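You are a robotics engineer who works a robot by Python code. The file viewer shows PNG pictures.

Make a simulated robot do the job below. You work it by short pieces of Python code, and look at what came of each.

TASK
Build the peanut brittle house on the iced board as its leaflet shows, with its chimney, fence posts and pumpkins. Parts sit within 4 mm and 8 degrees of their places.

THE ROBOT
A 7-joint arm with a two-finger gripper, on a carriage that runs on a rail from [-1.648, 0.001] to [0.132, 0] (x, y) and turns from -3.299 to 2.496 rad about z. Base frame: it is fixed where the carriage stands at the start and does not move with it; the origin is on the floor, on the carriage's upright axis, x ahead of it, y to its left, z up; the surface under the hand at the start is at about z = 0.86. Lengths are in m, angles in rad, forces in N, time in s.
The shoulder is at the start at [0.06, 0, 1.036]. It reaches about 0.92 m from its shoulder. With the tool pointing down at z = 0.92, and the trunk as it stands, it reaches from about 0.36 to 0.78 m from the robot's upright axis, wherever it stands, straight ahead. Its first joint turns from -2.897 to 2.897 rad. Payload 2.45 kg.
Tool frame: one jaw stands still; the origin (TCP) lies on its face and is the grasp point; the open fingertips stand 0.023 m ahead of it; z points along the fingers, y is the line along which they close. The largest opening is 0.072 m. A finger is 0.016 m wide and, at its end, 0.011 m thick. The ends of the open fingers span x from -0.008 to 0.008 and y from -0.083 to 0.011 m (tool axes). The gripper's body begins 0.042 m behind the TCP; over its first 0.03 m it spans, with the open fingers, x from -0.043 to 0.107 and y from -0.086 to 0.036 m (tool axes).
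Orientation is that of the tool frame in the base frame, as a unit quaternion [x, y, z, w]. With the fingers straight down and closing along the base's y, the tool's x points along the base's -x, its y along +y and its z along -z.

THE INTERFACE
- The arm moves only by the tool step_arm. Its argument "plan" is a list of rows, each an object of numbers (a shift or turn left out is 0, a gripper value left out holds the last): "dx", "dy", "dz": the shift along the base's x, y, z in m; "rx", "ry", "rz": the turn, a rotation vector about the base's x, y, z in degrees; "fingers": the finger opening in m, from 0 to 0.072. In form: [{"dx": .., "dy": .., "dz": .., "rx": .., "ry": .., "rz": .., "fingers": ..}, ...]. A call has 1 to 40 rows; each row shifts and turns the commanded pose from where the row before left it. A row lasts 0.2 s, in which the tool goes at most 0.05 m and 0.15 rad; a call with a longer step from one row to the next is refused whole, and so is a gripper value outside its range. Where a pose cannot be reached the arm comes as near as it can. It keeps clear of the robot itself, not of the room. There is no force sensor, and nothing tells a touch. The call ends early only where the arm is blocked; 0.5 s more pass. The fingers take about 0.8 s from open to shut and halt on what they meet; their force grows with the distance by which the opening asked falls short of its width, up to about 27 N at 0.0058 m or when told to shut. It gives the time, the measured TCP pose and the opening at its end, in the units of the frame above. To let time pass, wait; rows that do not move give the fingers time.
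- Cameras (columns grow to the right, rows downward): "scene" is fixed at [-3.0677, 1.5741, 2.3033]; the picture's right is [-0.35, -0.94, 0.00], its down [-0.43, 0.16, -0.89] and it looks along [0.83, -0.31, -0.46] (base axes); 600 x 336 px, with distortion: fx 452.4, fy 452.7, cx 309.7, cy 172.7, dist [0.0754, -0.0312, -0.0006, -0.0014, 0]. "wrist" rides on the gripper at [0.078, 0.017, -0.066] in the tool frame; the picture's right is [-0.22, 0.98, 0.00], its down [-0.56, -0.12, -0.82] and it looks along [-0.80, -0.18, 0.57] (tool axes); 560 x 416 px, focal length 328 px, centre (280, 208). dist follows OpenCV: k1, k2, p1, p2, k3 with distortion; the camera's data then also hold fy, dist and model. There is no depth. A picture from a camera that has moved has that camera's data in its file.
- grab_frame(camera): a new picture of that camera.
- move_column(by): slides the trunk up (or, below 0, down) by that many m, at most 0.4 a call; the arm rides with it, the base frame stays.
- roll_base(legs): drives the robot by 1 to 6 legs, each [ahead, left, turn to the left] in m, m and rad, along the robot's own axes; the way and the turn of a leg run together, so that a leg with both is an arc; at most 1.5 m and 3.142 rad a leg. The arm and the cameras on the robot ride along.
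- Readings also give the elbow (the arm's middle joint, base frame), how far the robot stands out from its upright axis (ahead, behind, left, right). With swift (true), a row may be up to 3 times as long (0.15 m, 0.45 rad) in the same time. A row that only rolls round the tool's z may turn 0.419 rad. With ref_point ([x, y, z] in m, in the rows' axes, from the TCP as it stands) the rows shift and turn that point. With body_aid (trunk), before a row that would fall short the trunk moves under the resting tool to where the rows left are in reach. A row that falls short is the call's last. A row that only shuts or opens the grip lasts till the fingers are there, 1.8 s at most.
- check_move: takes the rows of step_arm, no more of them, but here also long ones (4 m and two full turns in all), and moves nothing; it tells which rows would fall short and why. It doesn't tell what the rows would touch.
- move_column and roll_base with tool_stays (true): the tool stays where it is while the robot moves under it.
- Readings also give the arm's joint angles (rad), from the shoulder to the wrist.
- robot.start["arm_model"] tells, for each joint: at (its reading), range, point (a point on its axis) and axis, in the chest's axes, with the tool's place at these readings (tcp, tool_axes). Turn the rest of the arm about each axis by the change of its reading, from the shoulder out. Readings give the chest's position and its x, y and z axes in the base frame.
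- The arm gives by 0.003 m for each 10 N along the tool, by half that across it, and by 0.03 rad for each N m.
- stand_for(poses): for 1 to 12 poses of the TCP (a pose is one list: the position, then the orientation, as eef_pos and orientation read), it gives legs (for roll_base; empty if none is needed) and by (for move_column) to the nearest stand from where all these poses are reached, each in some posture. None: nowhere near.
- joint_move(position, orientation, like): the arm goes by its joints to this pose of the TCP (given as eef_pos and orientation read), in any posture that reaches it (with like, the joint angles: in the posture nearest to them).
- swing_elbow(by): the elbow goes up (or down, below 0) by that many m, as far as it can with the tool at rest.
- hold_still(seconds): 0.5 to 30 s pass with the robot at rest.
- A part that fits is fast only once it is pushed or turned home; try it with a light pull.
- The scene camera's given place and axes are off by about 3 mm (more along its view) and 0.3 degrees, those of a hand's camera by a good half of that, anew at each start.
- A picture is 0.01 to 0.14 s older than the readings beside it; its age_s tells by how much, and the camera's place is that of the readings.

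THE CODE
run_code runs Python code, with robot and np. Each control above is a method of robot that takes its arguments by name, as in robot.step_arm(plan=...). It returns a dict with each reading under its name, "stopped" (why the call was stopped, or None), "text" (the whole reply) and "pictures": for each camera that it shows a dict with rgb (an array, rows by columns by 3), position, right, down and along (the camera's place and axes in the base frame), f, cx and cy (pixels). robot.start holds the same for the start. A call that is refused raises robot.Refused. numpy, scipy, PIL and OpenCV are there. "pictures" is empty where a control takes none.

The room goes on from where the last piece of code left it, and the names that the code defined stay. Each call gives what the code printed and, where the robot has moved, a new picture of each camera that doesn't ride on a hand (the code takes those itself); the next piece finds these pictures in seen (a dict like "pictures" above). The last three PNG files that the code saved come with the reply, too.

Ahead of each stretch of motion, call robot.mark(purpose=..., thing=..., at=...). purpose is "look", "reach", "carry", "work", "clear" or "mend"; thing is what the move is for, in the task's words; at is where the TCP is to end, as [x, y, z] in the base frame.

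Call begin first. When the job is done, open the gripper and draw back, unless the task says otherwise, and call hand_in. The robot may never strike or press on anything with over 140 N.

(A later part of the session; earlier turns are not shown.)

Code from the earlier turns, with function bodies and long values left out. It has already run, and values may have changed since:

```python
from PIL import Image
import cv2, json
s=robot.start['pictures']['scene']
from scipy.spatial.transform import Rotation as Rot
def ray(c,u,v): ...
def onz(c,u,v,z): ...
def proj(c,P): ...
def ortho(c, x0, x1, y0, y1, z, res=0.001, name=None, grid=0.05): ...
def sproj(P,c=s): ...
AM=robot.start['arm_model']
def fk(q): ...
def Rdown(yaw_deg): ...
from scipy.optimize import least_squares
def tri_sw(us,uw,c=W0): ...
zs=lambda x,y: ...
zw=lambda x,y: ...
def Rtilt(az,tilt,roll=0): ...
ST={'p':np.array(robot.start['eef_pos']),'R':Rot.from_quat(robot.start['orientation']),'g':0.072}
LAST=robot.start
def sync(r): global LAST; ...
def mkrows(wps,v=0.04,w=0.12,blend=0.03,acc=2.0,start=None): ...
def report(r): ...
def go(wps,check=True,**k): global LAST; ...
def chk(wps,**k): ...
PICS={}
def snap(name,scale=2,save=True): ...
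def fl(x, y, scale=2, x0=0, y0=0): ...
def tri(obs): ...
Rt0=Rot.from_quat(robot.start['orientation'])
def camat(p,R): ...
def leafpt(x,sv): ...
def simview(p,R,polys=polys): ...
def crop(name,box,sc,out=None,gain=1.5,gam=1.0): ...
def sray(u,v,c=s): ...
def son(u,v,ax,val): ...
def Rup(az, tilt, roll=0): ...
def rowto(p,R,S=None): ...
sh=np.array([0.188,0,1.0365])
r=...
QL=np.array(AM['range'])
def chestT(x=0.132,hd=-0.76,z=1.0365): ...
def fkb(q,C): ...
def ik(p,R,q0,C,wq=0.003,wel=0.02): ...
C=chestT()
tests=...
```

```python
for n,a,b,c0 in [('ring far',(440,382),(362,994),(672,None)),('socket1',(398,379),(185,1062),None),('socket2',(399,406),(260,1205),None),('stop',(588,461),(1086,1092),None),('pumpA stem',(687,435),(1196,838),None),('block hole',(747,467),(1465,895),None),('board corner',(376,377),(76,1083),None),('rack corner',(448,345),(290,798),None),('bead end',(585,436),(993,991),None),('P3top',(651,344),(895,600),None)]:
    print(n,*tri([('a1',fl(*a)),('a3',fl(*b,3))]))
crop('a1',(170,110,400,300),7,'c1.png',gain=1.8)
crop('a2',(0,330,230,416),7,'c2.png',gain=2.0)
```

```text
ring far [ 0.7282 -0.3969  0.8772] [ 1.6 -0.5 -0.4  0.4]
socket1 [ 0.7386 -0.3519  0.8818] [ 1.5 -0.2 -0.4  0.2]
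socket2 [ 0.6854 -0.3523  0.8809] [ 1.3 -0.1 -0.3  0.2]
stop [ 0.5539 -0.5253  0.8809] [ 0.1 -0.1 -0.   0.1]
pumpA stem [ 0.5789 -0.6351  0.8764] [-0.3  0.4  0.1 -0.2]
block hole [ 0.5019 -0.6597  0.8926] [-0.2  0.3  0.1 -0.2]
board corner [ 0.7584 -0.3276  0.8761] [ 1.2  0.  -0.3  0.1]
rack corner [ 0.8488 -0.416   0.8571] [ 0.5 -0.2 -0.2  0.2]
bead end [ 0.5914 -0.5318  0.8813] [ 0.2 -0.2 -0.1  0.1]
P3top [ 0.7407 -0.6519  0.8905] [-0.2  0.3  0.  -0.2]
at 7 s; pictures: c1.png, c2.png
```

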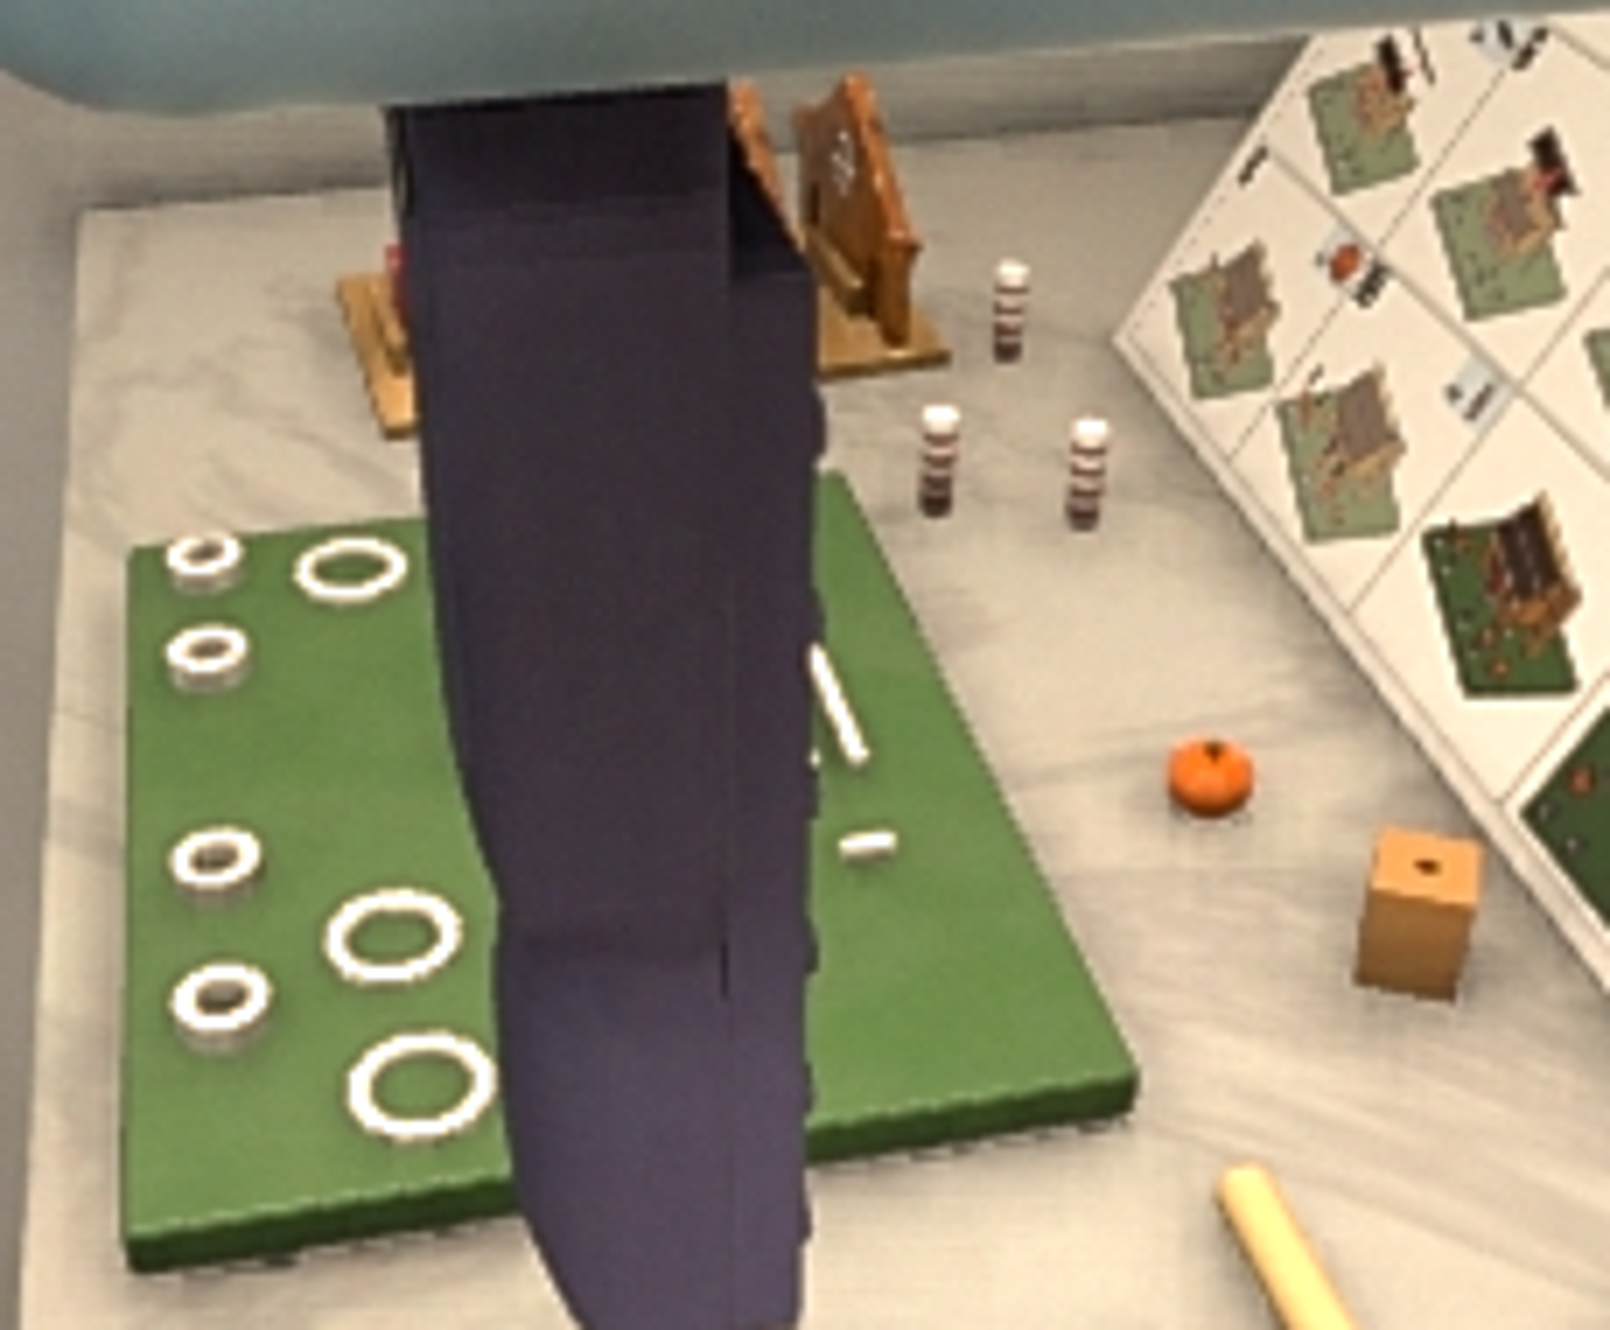

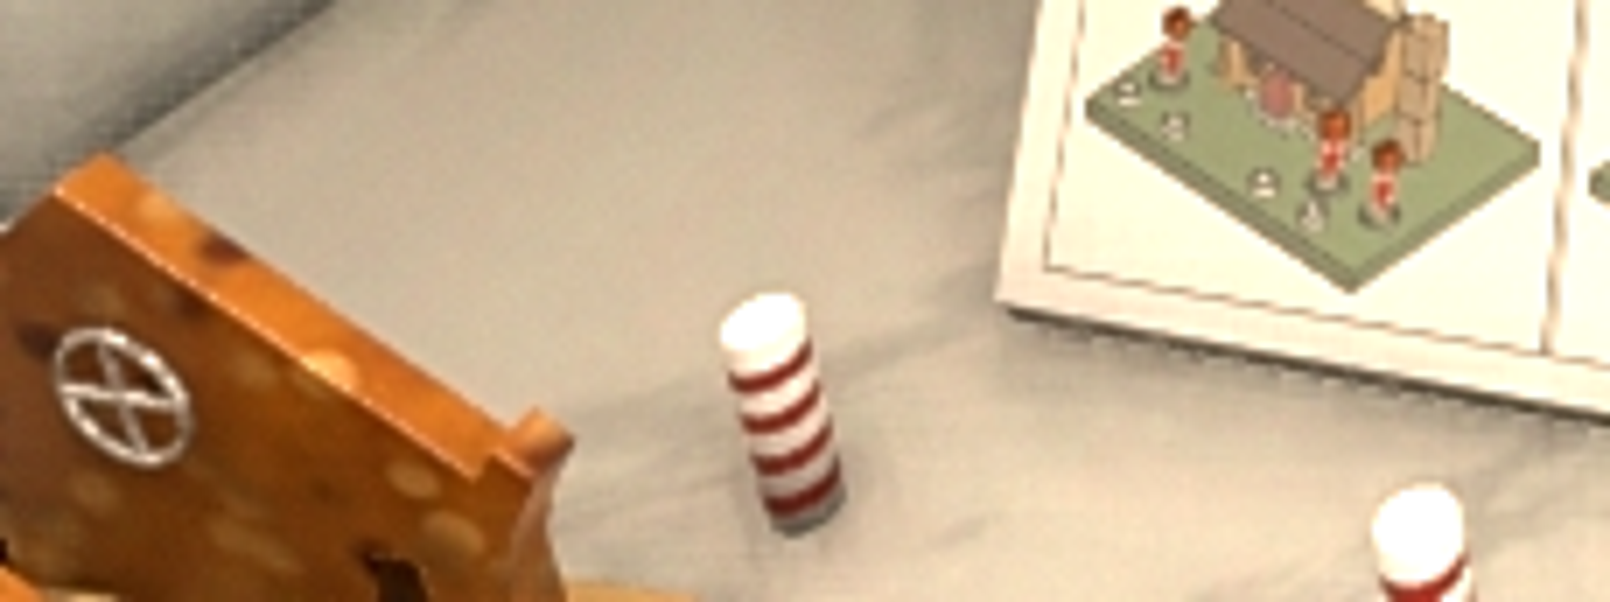

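```python
robot.mark(purpose='reach',thing='fence posts and walls at the far end of the table',at=[0.56,-0.43,1.08])
r=robot.roll_base(legs=[[0.008,0,0],[0,0,-0.75]],tool_stays=True);print(r['text']);sync(r)
c=snap('a4',save=False)
```

```text
t: 13.5
eef_pos: [0.5599, -0.4301, 1.0807]
orientation: [0.283, 0.959, 0.005, -0.017]
finger_gap: 0.072
joint angles: [0.218, 0.56, 0.284, 1.457, -0.565, 1.4, -0.48]
elbow: [0.3207, -0.2382, 1.3608]
trunk travel left (down, up): [-0.52, 0.07]
robot x, y, heading: [0.1299, -0.0024, -0.747]
stands out: [0.67, 1.538, 0.234, 1.443]
chest position: [0.1292, 0.0003, 1.0356]
chest axes: [[0.7317, -0.6817, 0.0], [0.6817, 0.7317, 0.0], [0.0, 0.0, 1.0]]
at 14 s; pictures: scene
```

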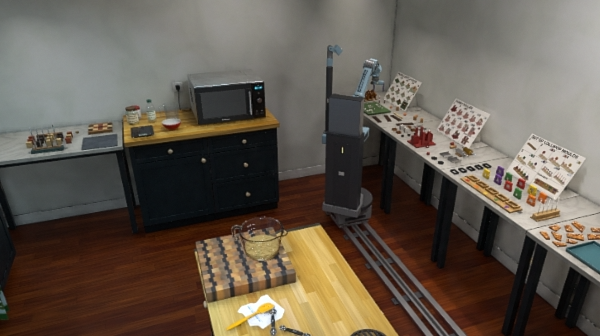

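```python
CH=lambda: (np.array(LAST['chest position']),np.array(LAST['chest axes']).T)
wp=[dict(p=(0.68,-0.505,1.065),R=Rtilt(-34,26)*Rot.from_euler('z',90,degrees=True)),dict(p=(0.80,-0.58,1.02),R=Rup(-35,55))]
r=chk(wp,w=0.145)
if 'every row' in r['text']:
    robot.mark(purpose='reach',thing='far fence posts',at=[0.80,-0.58,1.02])
    go(wp,w=0.145)
def snap(name,scale=3,save=True,flip=False,gain=1.3):
    r=robot.grab_frame(camera='wrist');c=r['pictures']['wrist'];c['tcp']=np.array(LAST['eef_pos']);c['Rt']=Rot.from_quat(LAST['orientation']);c['cmd']=dict(ST);c['q']=LAST['joint angles'];c['gap']=LAST['finger_gap'];PICS[name]=c
    if save:
        im=np.clip(c['rgb']*gain,0,255).astype(np.uint8)
        Image.fromarray(im[::-1,::-1] if flip else im).resize((560*scale,416*scale),Image.BICUBIC).save(name+'.png')
    return c
def px(x,y,scale=3,x0=0,y0=0): return np.array([x0+(x+.5)/scale-.5,y0+(y+.5)/scale-.5])
def rcrop(name,box,sc,out='c1.png',gain=1.6,marks=None,lines=None):
    c=PICS[name];im=np.clip(c['rgb']*gain,0,255).astype(np.uint8);x0,y0,x1,y1=box
    I=np.array(Image.fromarray(im).crop(box).resize((int((x1-x0)*sc),int((y1-y0)*sc)),Image.BICUBIC))
    T=lambda P:((np.atleast_2d(proj(c,np.array(P)))-[x0,y0]+.5)*sc-.5)
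    if marks is not None:
        for u,v in T(marks): cv2.drawMarker(I,(int(round(u)),int(round(v))),(0,255,255),0,9,1)
    for L in (lines or []):
        cv2.polylines(I,[np.round(T(L)*16).astype(np.int32)],False,(0,255,255),1,cv2.LINE_AA,4)
    if out: Image.fromarray(I).save(out)
    return I
c=snap('b1')
```

```text
25 rows
every row is in reach
t 18.9 pos [0.7999, -0.5788, 1.0199] err mm [-0.1  1.2 -0.1] deg [ 0.26 -0.2  -0.15] gap 0.072 q [-0.112, 1.025, -0.223, 0.965, 0.824, 0.335, 2.251] chest z 1.0356 stopped None
at 19 s; pictures: scene, b1.png
```

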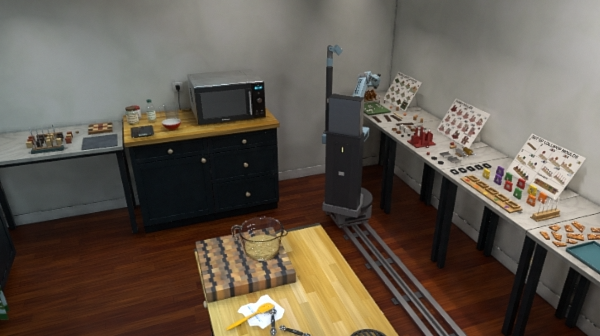

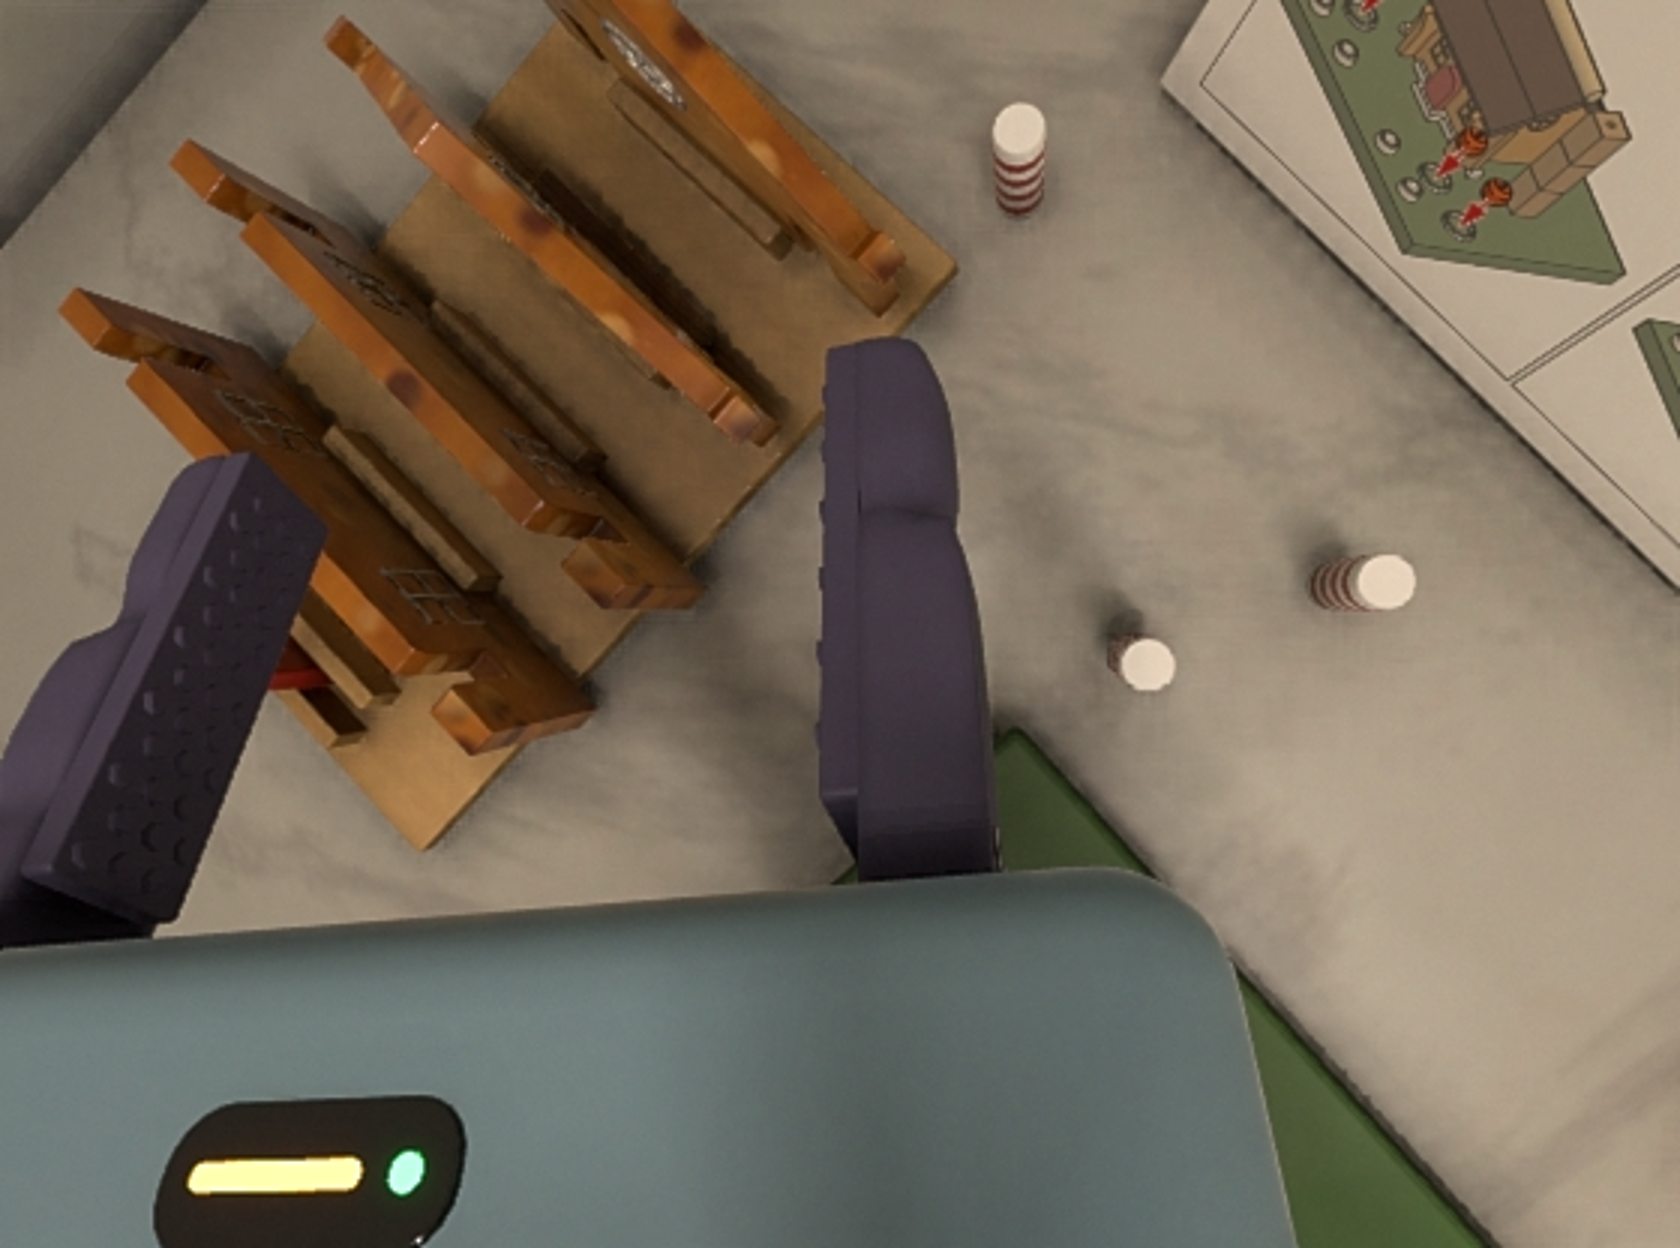

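```python
_=rcrop('b1',(0,0,200,160),8,'c1.png',gain=1.8)
_=rcrop('b1',(170,0,400,170),7,'c2.png',gain=1.6)
_=rcrop('b1',(70,130,270,300),8,'c3.png',gain=1.8)
```

```text
at 19 s; pictures: c1.png, c2.png, c3.png
```

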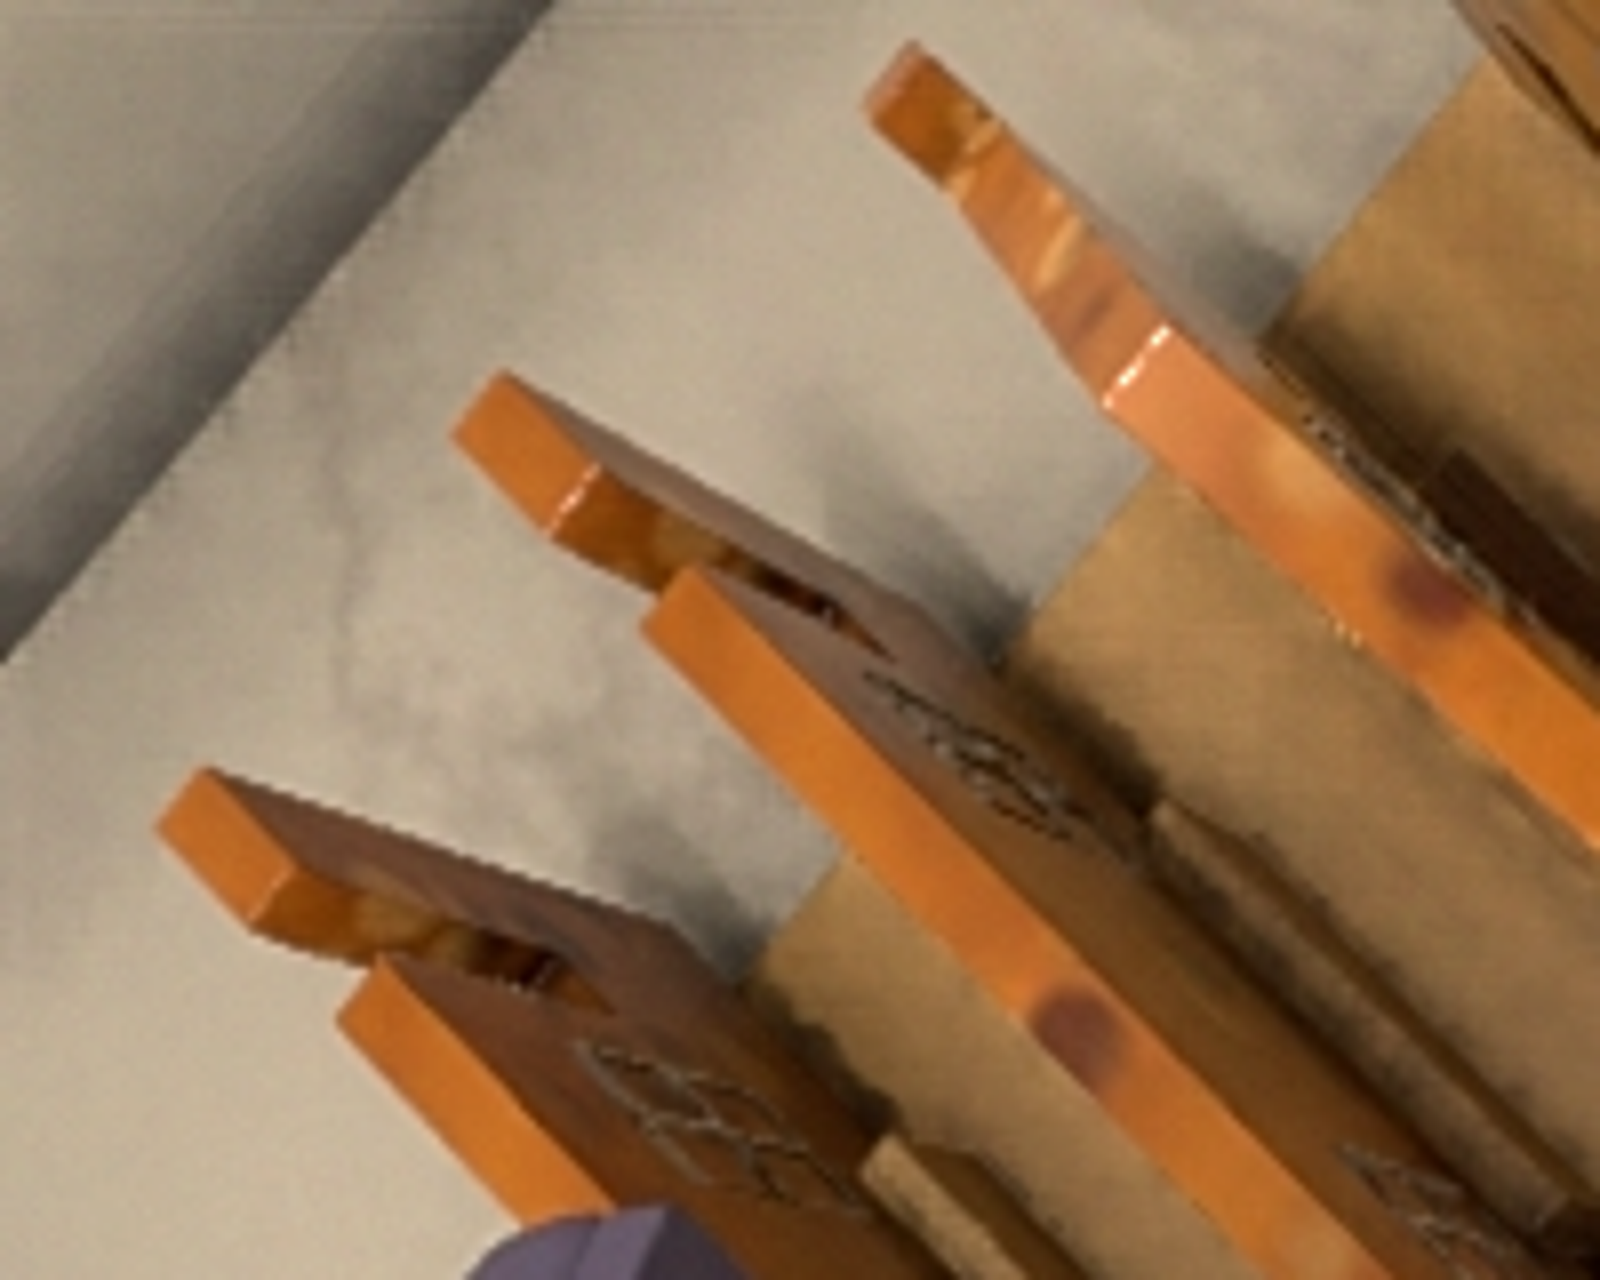

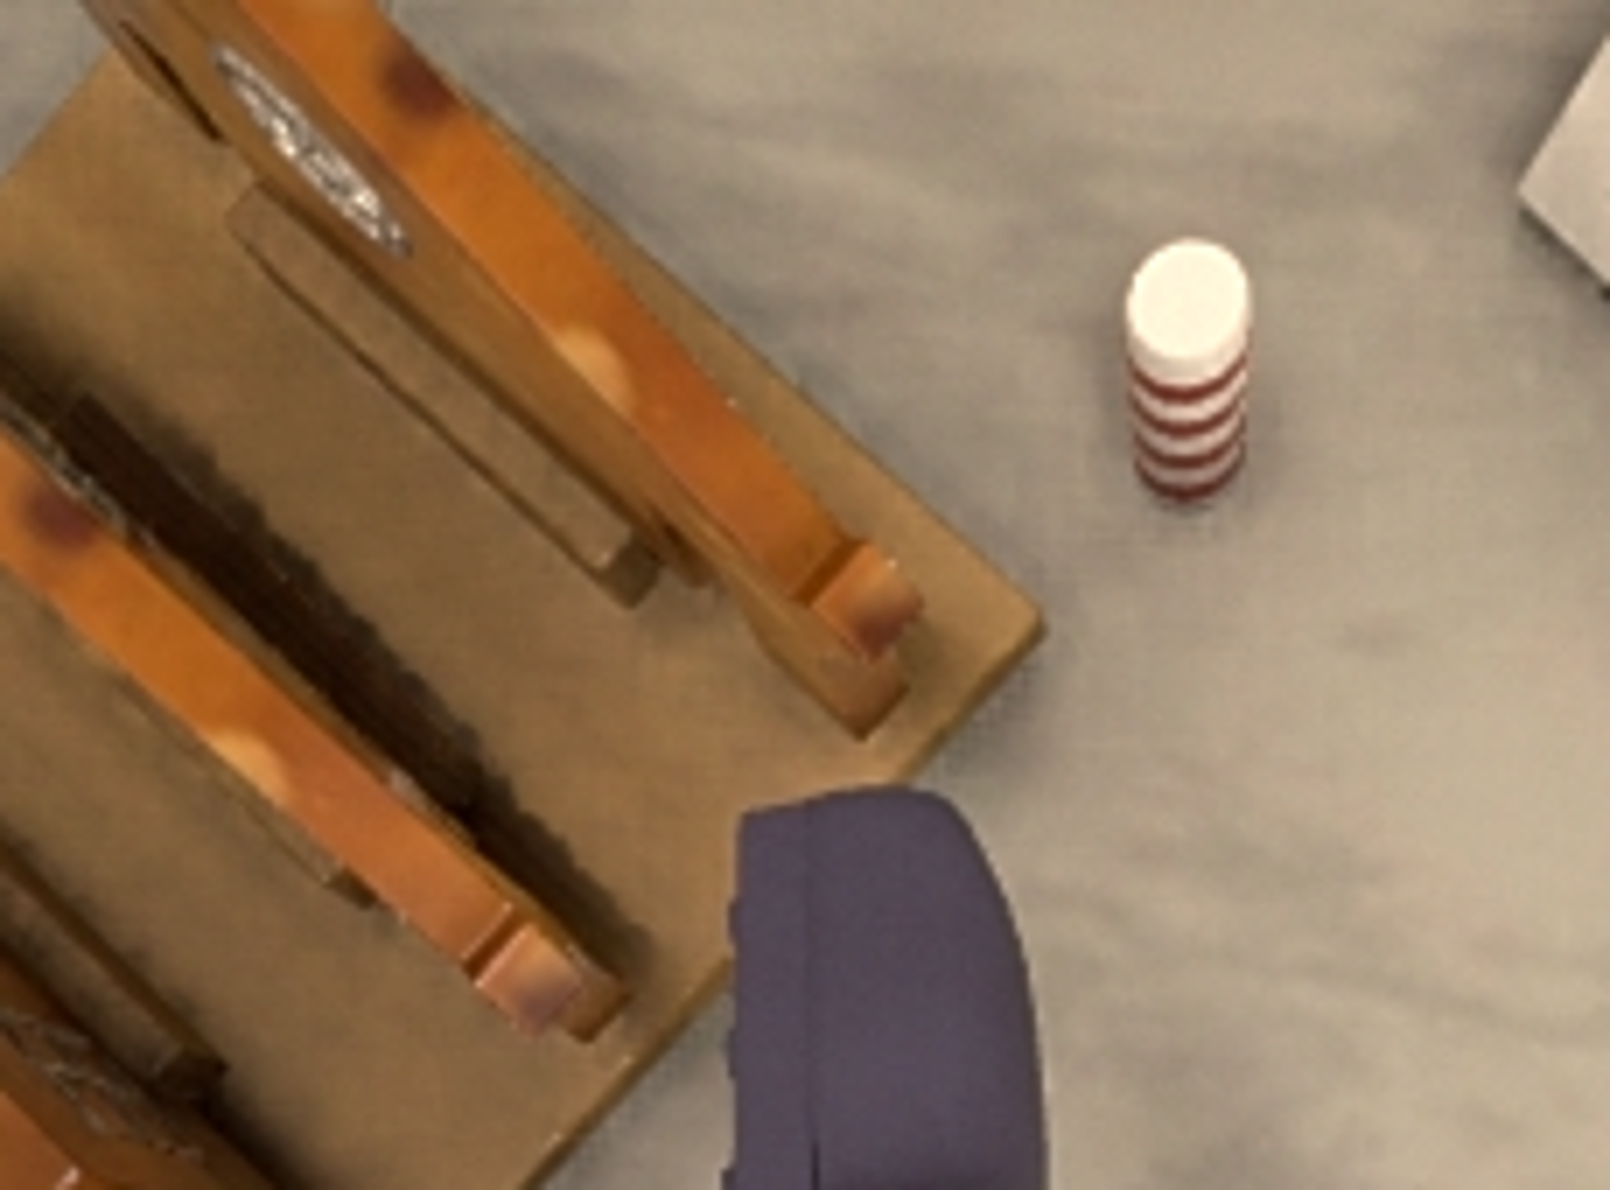

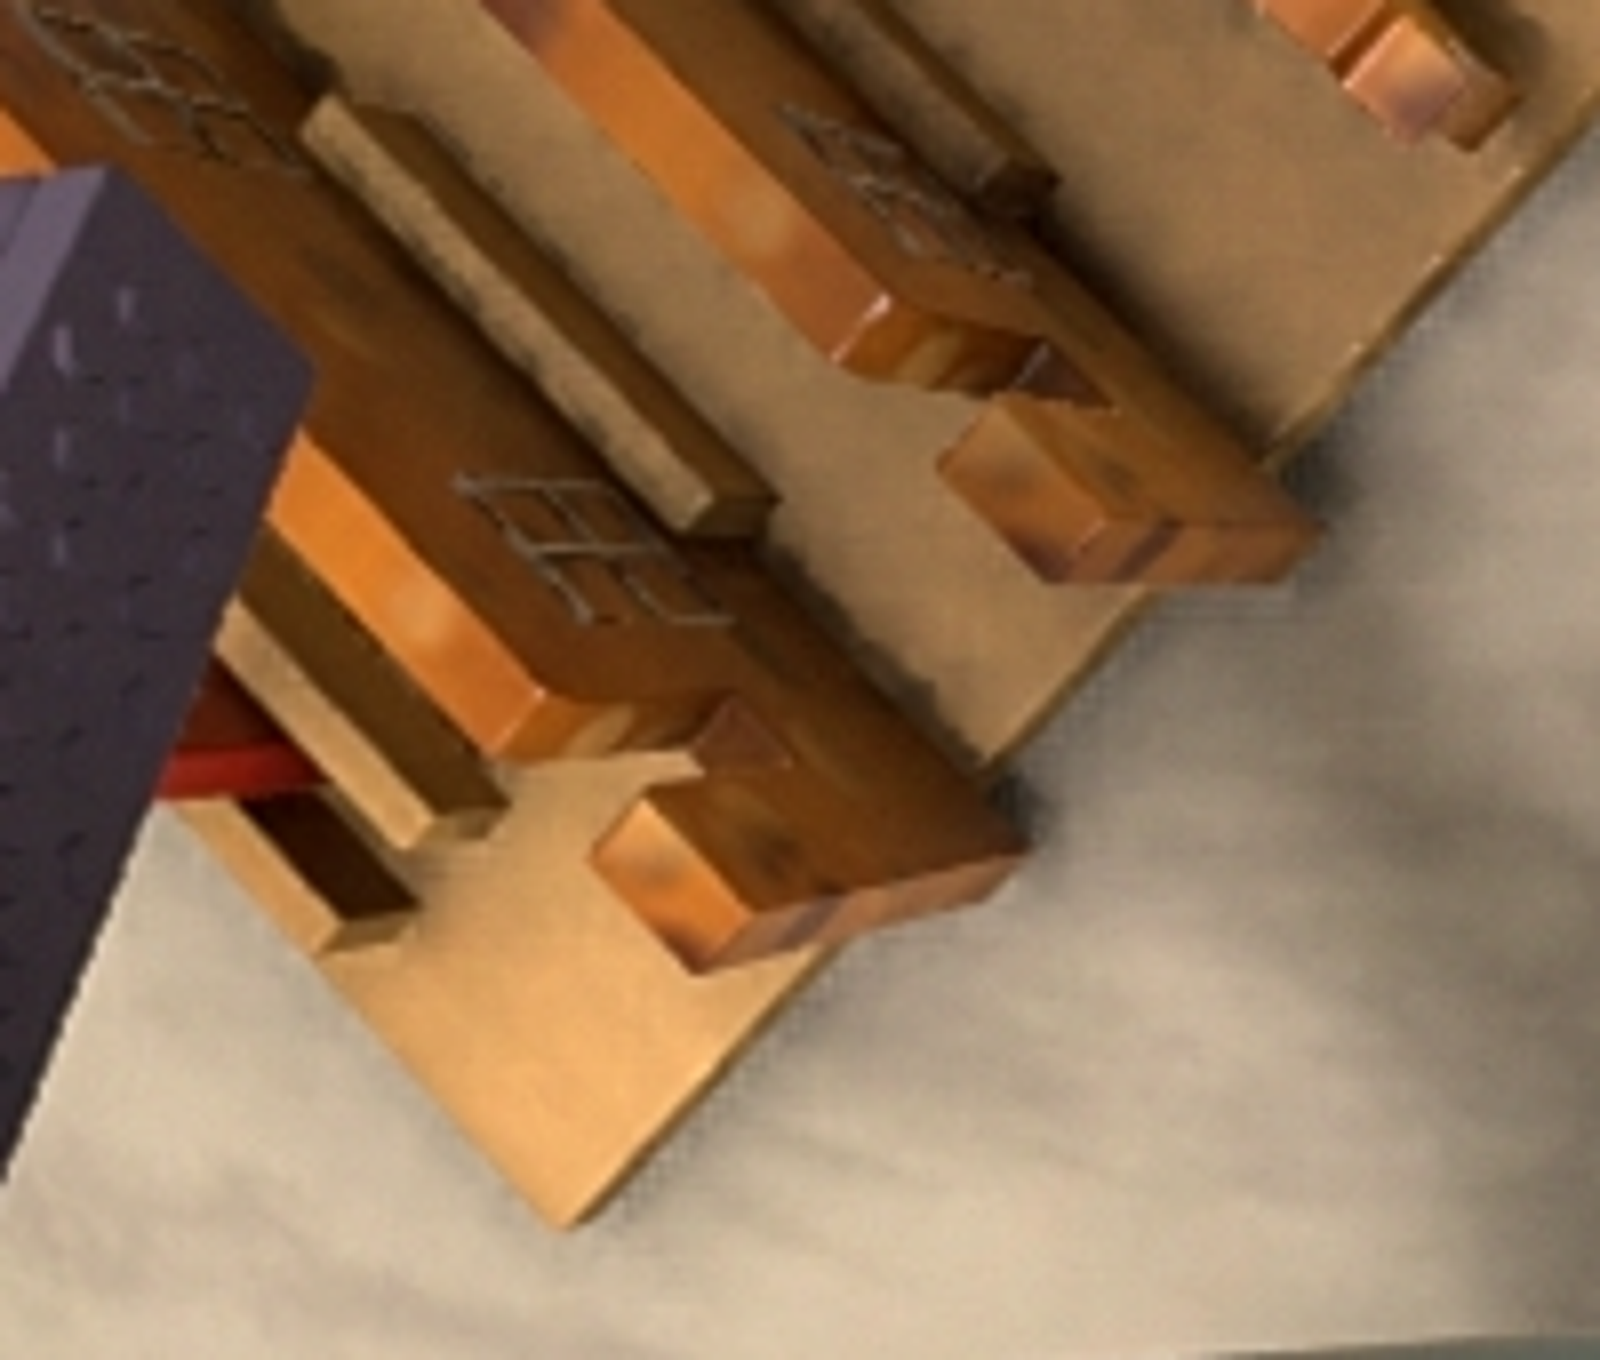

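```python
A3=lambda x,y:('a3',fl(x,y,8,40,110));A1=lambda x,y:('a1',fl(x,y,7,170,110));A2=lambda x,y:('a2',fl(x,y,7,0,330))
B1=lambda x,y:('b1',px(x,y,8,0,0));B2=lambda x,y:('b1',px(x,y,7,170,0));B3=lambda x,y:('b1',px(x,y,8,70,130));B0=lambda x,y:('b1',px(x,y,3))
A30=lambda x,y:('a3',fl(x,y,3));W5=lambda x,y:('w0',fl(x,y,5,160,100))
OBS={'rackNL':[A3(447,1222),B3(562,1228),A1(385,428)],'rackNR':[B2(1042,618),A1(948,352)],
'w1fn':[A3(315,420),B1(155,825)],'w1ff':[A3(360,405),B1(207,767)],'w1nn':[A3(760,745),B3(697,975)],'w1nf':[A3(815,728),B3(752,915)],
'w1bn':[A3(850,1030),B3(978,903)],'w1bf':[A3(893,1005),B3(1030,848)],
'w2fn':[A3(563,330),B1(450,433)],'w2ff':[A3(606,317),B1(502,368)],'w2nn':[A3(1025,615),B3(1047,583)],'w2nf':[A3(1073,600),B3(1102,520)],
'w2bn':[A3(1095,893),B3(1277,582)],'w2bf':[A3(1130,873),B3(1328,526)],'w2nut':[A3(812,470),B1(1077,1030)],
'g1an':[A3(968,203),B1(1103,407)],'g1af':[A3(1008,190),B1(1168,327)],'g1bn':[A3(1255,743),B2(585,1043)],'g1bf':[A3(1287,725),B2(630,995)],
'g2bn':[A3(1447,640),B2(862,740)],'g2bf':[A3(1473,622),B2(908,690)],
'g2hookTn':[A2(490,450),B2(815,597)],'g2hookTf':[A2(533,407),B2(865,540)],'g2hookOf':[A2(575,440),B2(922,603)],'g2hookOn':[A2(533,482),B2(875,660)],
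'P4':[B2(1189,300),A2(762,318),A1(1012,271),W5(707,156)],'P2':[B0(1148,664),A1(940,416),W5(654,237)],'P3':[B0(1386,581),A1(1090,429),A2(1418,510),A30(895,600),W5(750,245)],
'leafL':[B2(1520,192),A2(995,298),A1(1112,340),W5(773,203)],'boardFR':[B0(1016,731),A1(835,471)],
'ringF':[A1(350,569),A30(362,994),W5(281,324)],'sock1':[A1(204,553),A30(185,1062),W5(188,316)],'sock2':[A1(207,649),A30(260,1205),W5(191,367)],
'stopBN':[A1(868,842),A30(1086,1092)],'stemA':[A1(1214,748),A30(1196,838),W5(813,423)],'hole1':[A1(1427,865),A30(1465,895),W5(933,479)],'boardFL':[A1(127,549),A30(76,1083)]}
FING=[((0.008,-0.072,0.023),px(247,452)),((-0.008,-0.072,0.023),px(328,530)),((0.008,0.0,0.023),px(825,349))]
PICS['w0'].update(tcp=np.array(robot.start['eef_pos']),Rt=Rt0)
for n,c in PICS.items():
    if 'tcp' in c: print(n,c['Rt'].inv().apply(c['position']-c['tcp']),c['Rt'].inv().apply(c['along']),c['Rt'].inv().apply(c['right']))
print(proj(camat([0,0,0],Rot.identity()),np.array([f[0] for f in FING])),[f[1] for f in FING])
```

```text
a1 [ 0.078   0.017  -0.0647] [-0.7988 -0.1785  0.5745] [-0.2171  0.9762  0.0014]
w0 [ 0.0774  0.0175 -0.0668] [-0.7996 -0.1797  0.573 ] [-0.2184  0.9758  0.001 ]
a2 [ 0.0773  0.0174 -0.0636] [-0.8001 -0.1779  0.5728] [-0.2173  0.9761 -0.0002]
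a3 [ 0.077   0.0165 -0.0668] [-0.8001 -0.1786  0.5728] [-0.2181  0.9759 -0.0002]
a4 [ 0.0792  0.0177 -0.0657] [-0.799  -0.1786  0.5743] [-0.2181  0.9759  0.    ]
b1 [ 0.078   0.0181 -0.0664] [-0.7993 -0.1786  0.5737] [-0.2186  0.9758 -0.0008]
[[ 89.0664 147.2925]
 [115.5156 174.6716]
 [276.3825 113.4326]] [array([ 82.    , 150.3333]), array([109.    , 176.3333]), array([274.6667, 116.    ])]
at 19 s; pictures: none, as the robot has not moved
```

```python
def camR(c): return Rot.from_matrix(np.array([c['right'],c['down'],c['along']]).T)
def nominal():
    L=[c for c in PICS.values() if 'tcp' in c]
    t=np.mean([c['Rt'].inv().apply(c.get('pos0',c['position'])-c['tcp']) for c in L],0)
    R=Rot.concatenate([c['Rt'].inv()*c.get('R0',camR(c)) for c in L]).mean()
    return t,R
TN,RN=nominal();print(TN,RN.as_matrix().T)
def prep(c):
    if 'pos0' not in c: c['pos0']=np.array(c['position']);c['R0']=camR(c)
    # tool pose as the mean of the two readings
    Rt=Rot.concatenate([c['Rt'],c['R0']*RN.inv()]).mean()
    c['Rm']=Rt;c['pm']=0.5*(c['tcp']+c['pos0']-Rt.apply(TN))
MOUNT=np.zeros(6)
def setcam(c,m=None,d=None):
    m=MOUNT if m is None else m;d=c.get('d',np.zeros(6)) if d is None else d
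    Rt=Rot.from_rotvec(d[3:])*c['Rm'];p=c['pm']+d[:3]
    M=(Rt*Rot.from_rotvec(m[3:])*RN).as_matrix()
    c['position']=p+Rt.apply(TN+m[:3]);c['right'],c['down'],c['along']=M.T
    c['ptrue']=p;c['Rtrue']=Rt
PT={}
def BA(sig=0.4,verbose=True):
    global MOUNT
    names=sorted({n for v in OBS.values() for n,_ in v});keys=list(OBS)
    for n in names: prep(PICS[n]);setcam(PICS[n])
    X0=np.array([PT[k] if k in PT else tri(OBS[k])[0] for k in keys])
    idx={n:[(i,uv) for i,k in enumerate(keys) for nn,uv in OBS[k] if nn==n] for n in names}
    def f(x):
        m=x[:6];D=x[6:6+6*len(names)].reshape(-1,6);X=x[6+6*len(names):].reshape(-1,3);res=[]
        for n,d in zip(names,D):
            c=PICS[n];setcam(c,m,d);ii=[i for i,_ in idx[n]]
            res.append(((np.atleast_2d(proj(c,X[ii]))-np.array([uv for _,uv in idx[n]]))/sig).ravel())
        res+= [m[:3]/0.0013,m[3:]/0.0022,(D[:,:3]/0.0005).ravel(),(D[:,3:]/0.0009).ravel()]
        M=(Rot.from_rotvec(m[3:])*RN).as_matrix();cc=dict(position=TN+m[:3],right=M[:,0],down=M[:,1],along=M[:,2],f=328.5,cx=280.,cy=208.)
        res.append((proj(cc,np.array(FING[2][0]))-FING[2][1])/2.0)
        return np.concatenate(res)
    x0=np.r_[MOUNT,np.concatenate([PICS[n].get('d',np.zeros(6)) for n in names]),X0.ravel()]
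    r=least_squares(f,x0,loss='soft_l1',f_scale=2.0,x_scale=0.001,max_nfev=40);x=r.x;f(x)
    MOUNT=x[:6].copy()
    for n,d in zip(names,x[6:6+6*len(names)].reshape(-1,6)): PICS[n]['d']=d.copy()
    for c in PICS.values(): prep(c);setcam(c)
    for k,P in zip(keys,x[6+6*len(names):].reshape(-1,3)): PT[k]=P.copy()
    cov=np.linalg.inv(r.jac.T@r.jac);sd=np.sqrt(np.diag(cov))
    print('mount mm',(MOUNT[:3]*1000).round(2),'deg',np.degrees(MOUNT[3:]).round(2),'sd',(sd[:3]*1000).round(2),np.degrees(sd[3:6]).round(2),'cost',round(r.cost,1),'n',len(r.fun)-len(x))
    if verbose:
        for n in names: print(n,(PICS[n]['d'][:3]*1000).round(1),np.degrees(PICS[n]['d'][3:]).round(2))
        for k in keys: print(k,PT[k],np.round([np.linalg.norm(proj(PICS[n],PT[k])-uv) for n,uv in OBS[k]],1))
BA()
```

```text
[ 0.0778  0.0174 -0.0657] [[-0.2179  0.976   0.0002]
 [-0.5598 -0.1248 -0.8192]
 [-0.7995 -0.1787  0.5735]]
mount mm [ 0.88 -0.39 -0.5 ] deg [-0.04 -0.09 -0.1 ] sd [0.63 0.47 0.9 ] [0.07 0.06 0.07] cost 31.3 n 67
a1 [0.  0.3 0.3] [ 0.01 -0.01  0.04]
a2 [-0.1  0.5 -0.5] [ 0.02  0.01 -0.  ]
a3 [ 0.  -1.6  0.5] [-0.02 -0.05 -0.08]
b1 [ 0.   0.1 -0.1] [-0.02  0.01  0.04]
w0 [-0.1  0.  -0.1] [-0.    0.02  0.01]
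rackNL [ 0.8459 -0.4165  0.8666] [0.8 0.7 0.5]
rackNR [ 0.8594 -0.6354  0.8671] [0.  0.1]
w1fn [ 0.9907 -0.4679  0.9218] [0.1 0.1]
w1ff [ 0.9903 -0.4755  0.922 ] [0.1 0. ]
w1nn [ 0.8396 -0.478   0.9238] [0.7 0.3]
w1nf [ 0.8398 -0.4853  0.9237] [0.4 0.2]
w1bn [ 0.8398 -0.4772  0.8691] [0.4 0.3]
w1bf [ 0.8403 -0.4851  0.8689] [0.1 0.1]
w2fn [ 0.9936 -0.5132  0.9219] [0.2 0.1]
w2ff [ 0.9933 -0.5209  0.9223] [0.2 0.1]
w2nn [ 0.8424 -0.523   0.9246] [0.8 0.3]
w2nf [ 0.8428 -0.53    0.9244] [0.3 0.2]
w2bn [ 0.8426 -0.5232  0.8689] [0. 0.]
w2bf [ 0.8433 -0.5307  0.8684] [0.3 0.2]
w2nut [ 0.9114 -0.5213  0.9228] [0.2 0.1]
g1an [ 0.9206 -0.563   0.9554] [0.3 0.1]
g1af [ 0.9205 -0.5703  0.9559] [0.1 0. ]
g1bn [ 0.8606 -0.5668  0.8686] [0.1 0.1]
g1bf [ 0.861  -0.5742  0.8688] [0. 0.]
g2bn [ 0.8632 -0.6122  0.8687] [0. 0.]
g2bf [ 0.8635 -0.6194  0.8694] [0.3 0.1]
g2hookTn [ 0.8603 -0.6132  0.9173] [0.2 0.1]
g2hookTf [ 0.8602 -0.6198  0.9183] [0.4 0.3]
g2hookOf [ 0.8541 -0.6202  0.9133] [0.2 0.1]
g2hookOn [ 0.8539 -0.6136  0.9127] [0.5 0.4]
P4 [ 0.8626 -0.66    0.8969] [0.  0.  0.1 0.1]
P2 [ 0.7554 -0.6001  0.8981] [0.1 0.2 0.1]
P3 [ 0.7361 -0.6479  0.8975] [0.3 0.1 1.  0.7 0.1]
leafL [ 0.8567 -0.7011  0.8656] [0.3 0.4 0.3 0.1]
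boardFR [ 0.7616 -0.5669  0.8772] [0.1 0.4]
ringF [ 0.7222 -0.3969  0.8848] [0.6 0.3 0.5]
sock1 [ 0.731  -0.3531  0.8908] [0.4 0.1 0.1]
sock2 [ 0.6804 -0.3534  0.8885] [0.2 0.  0.2]
stopBN [ 0.5527 -0.5235  0.8859] [0.2 0.1]
stemA [ 0.5773 -0.6313  0.8821] [0.2 0.1 0.1]
hole1 [ 0.5015 -0.6579  0.8955] [0.2 0.2 0.1]
boardFL [ 0.7528 -0.3291  0.8827] [0. 0.]
at 19 s; pictures: none, as the robot has not moved
```

```python
def toolcam():
    M=(Rot.from_rotvec(MOUNT[3:])*RN).as_matrix();return dict(position=TN+MOUNT[:3],right=M[:,0],down=M[:,1],along=M[:,2],f=328.5,cx=280.,cy=208.)
def onax(c,uv,ax,val):
    d=ray(c,*uv);p=np.array(c['position']);return p+d*(val-p[ax])/d[ax]
def onpl(c,uv,P0,nrm):
    d=ray(c,*uv);p=np.array(c['position']);return p+d*((np.array(P0)-p)@nrm)/(d@nrm)
tc=toolcam()
print('front edge',[onax(tc,px(*u),2,-0.044) for u in [(0,950),(600,897),(1090,868)]])
print('side',[onax(tc,px(*u),0,0.03) for u in [(1232,960),(1296,1245)]])
print('fixed finger outer',[onax(tc,px(*u),0,0.008) for u in [(830,348),(910,338),(950,420),(958,510),(985,680),(997,860),(820,790)]])
print('moving finger',[onax(tc,px(*u),0,0.008) for u in [(247,452),(195,462),(130,560),(65,650),(22,865)]])
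c=PICS['a3']
print('skewer top',[onax(c,fl(1168,1098,3),1,y) for y in (-0.482,-0.484)])
_=ortho(PICS['a3'],0.48,0.8,-0.60,-0.30,0.885,0.00025,'o1.png',0.02)
_=ortho(PICS['a1'],0.2,0.8,-0.76,-0.30,0.885,0.0004,'o2.png',0.05)
print('P1',onax(c,fl(1447,795,8,40,110),2,0.8975),onax(PICS['a4'],fl(1447,795,8,40,110),2,0.8975))
```

```text
front edge [array([ 0.02  , -0.0601, -0.044 ]), array([ 0.0209, -0.0118, -0.044 ]), array([ 0.0192,  0.0193, -0.044 ])]
side [array([ 0.03  ,  0.0246, -0.0529]), array([ 0.03  ,  0.0246, -0.064 ])]
fixed finger outer [array([0.008 , 0.0001, 0.0223]), array([0.008 , 0.0091, 0.0216]), array([0.008 , 0.0127, 0.008 ]), array([ 0.008 ,  0.0127, -0.0041]), array([ 0.008 ,  0.0136, -0.0231]), array([ 0.008 ,  0.0132, -0.0387]), array([ 0.008 , -0.0004, -0.0316])]
moving finger [array([ 0.008 , -0.0749,  0.0224]), array([ 0.008 , -0.0824,  0.0222]), array([ 0.008 , -0.0846,  0.0067]), array([ 0.008 , -0.0871, -0.0056]), array([ 0.008 , -0.0781, -0.0313])]
skewer top [array([ 0.5251, -0.482 ,  0.9767]), array([ 0.5255, -0.484 ,  0.9734])]
P1 [ 0.7908 -0.5609  0.8975] [ 0.7885 -0.5585  0.8975]
at 19 s; pictures: o1.png, o2.png
```

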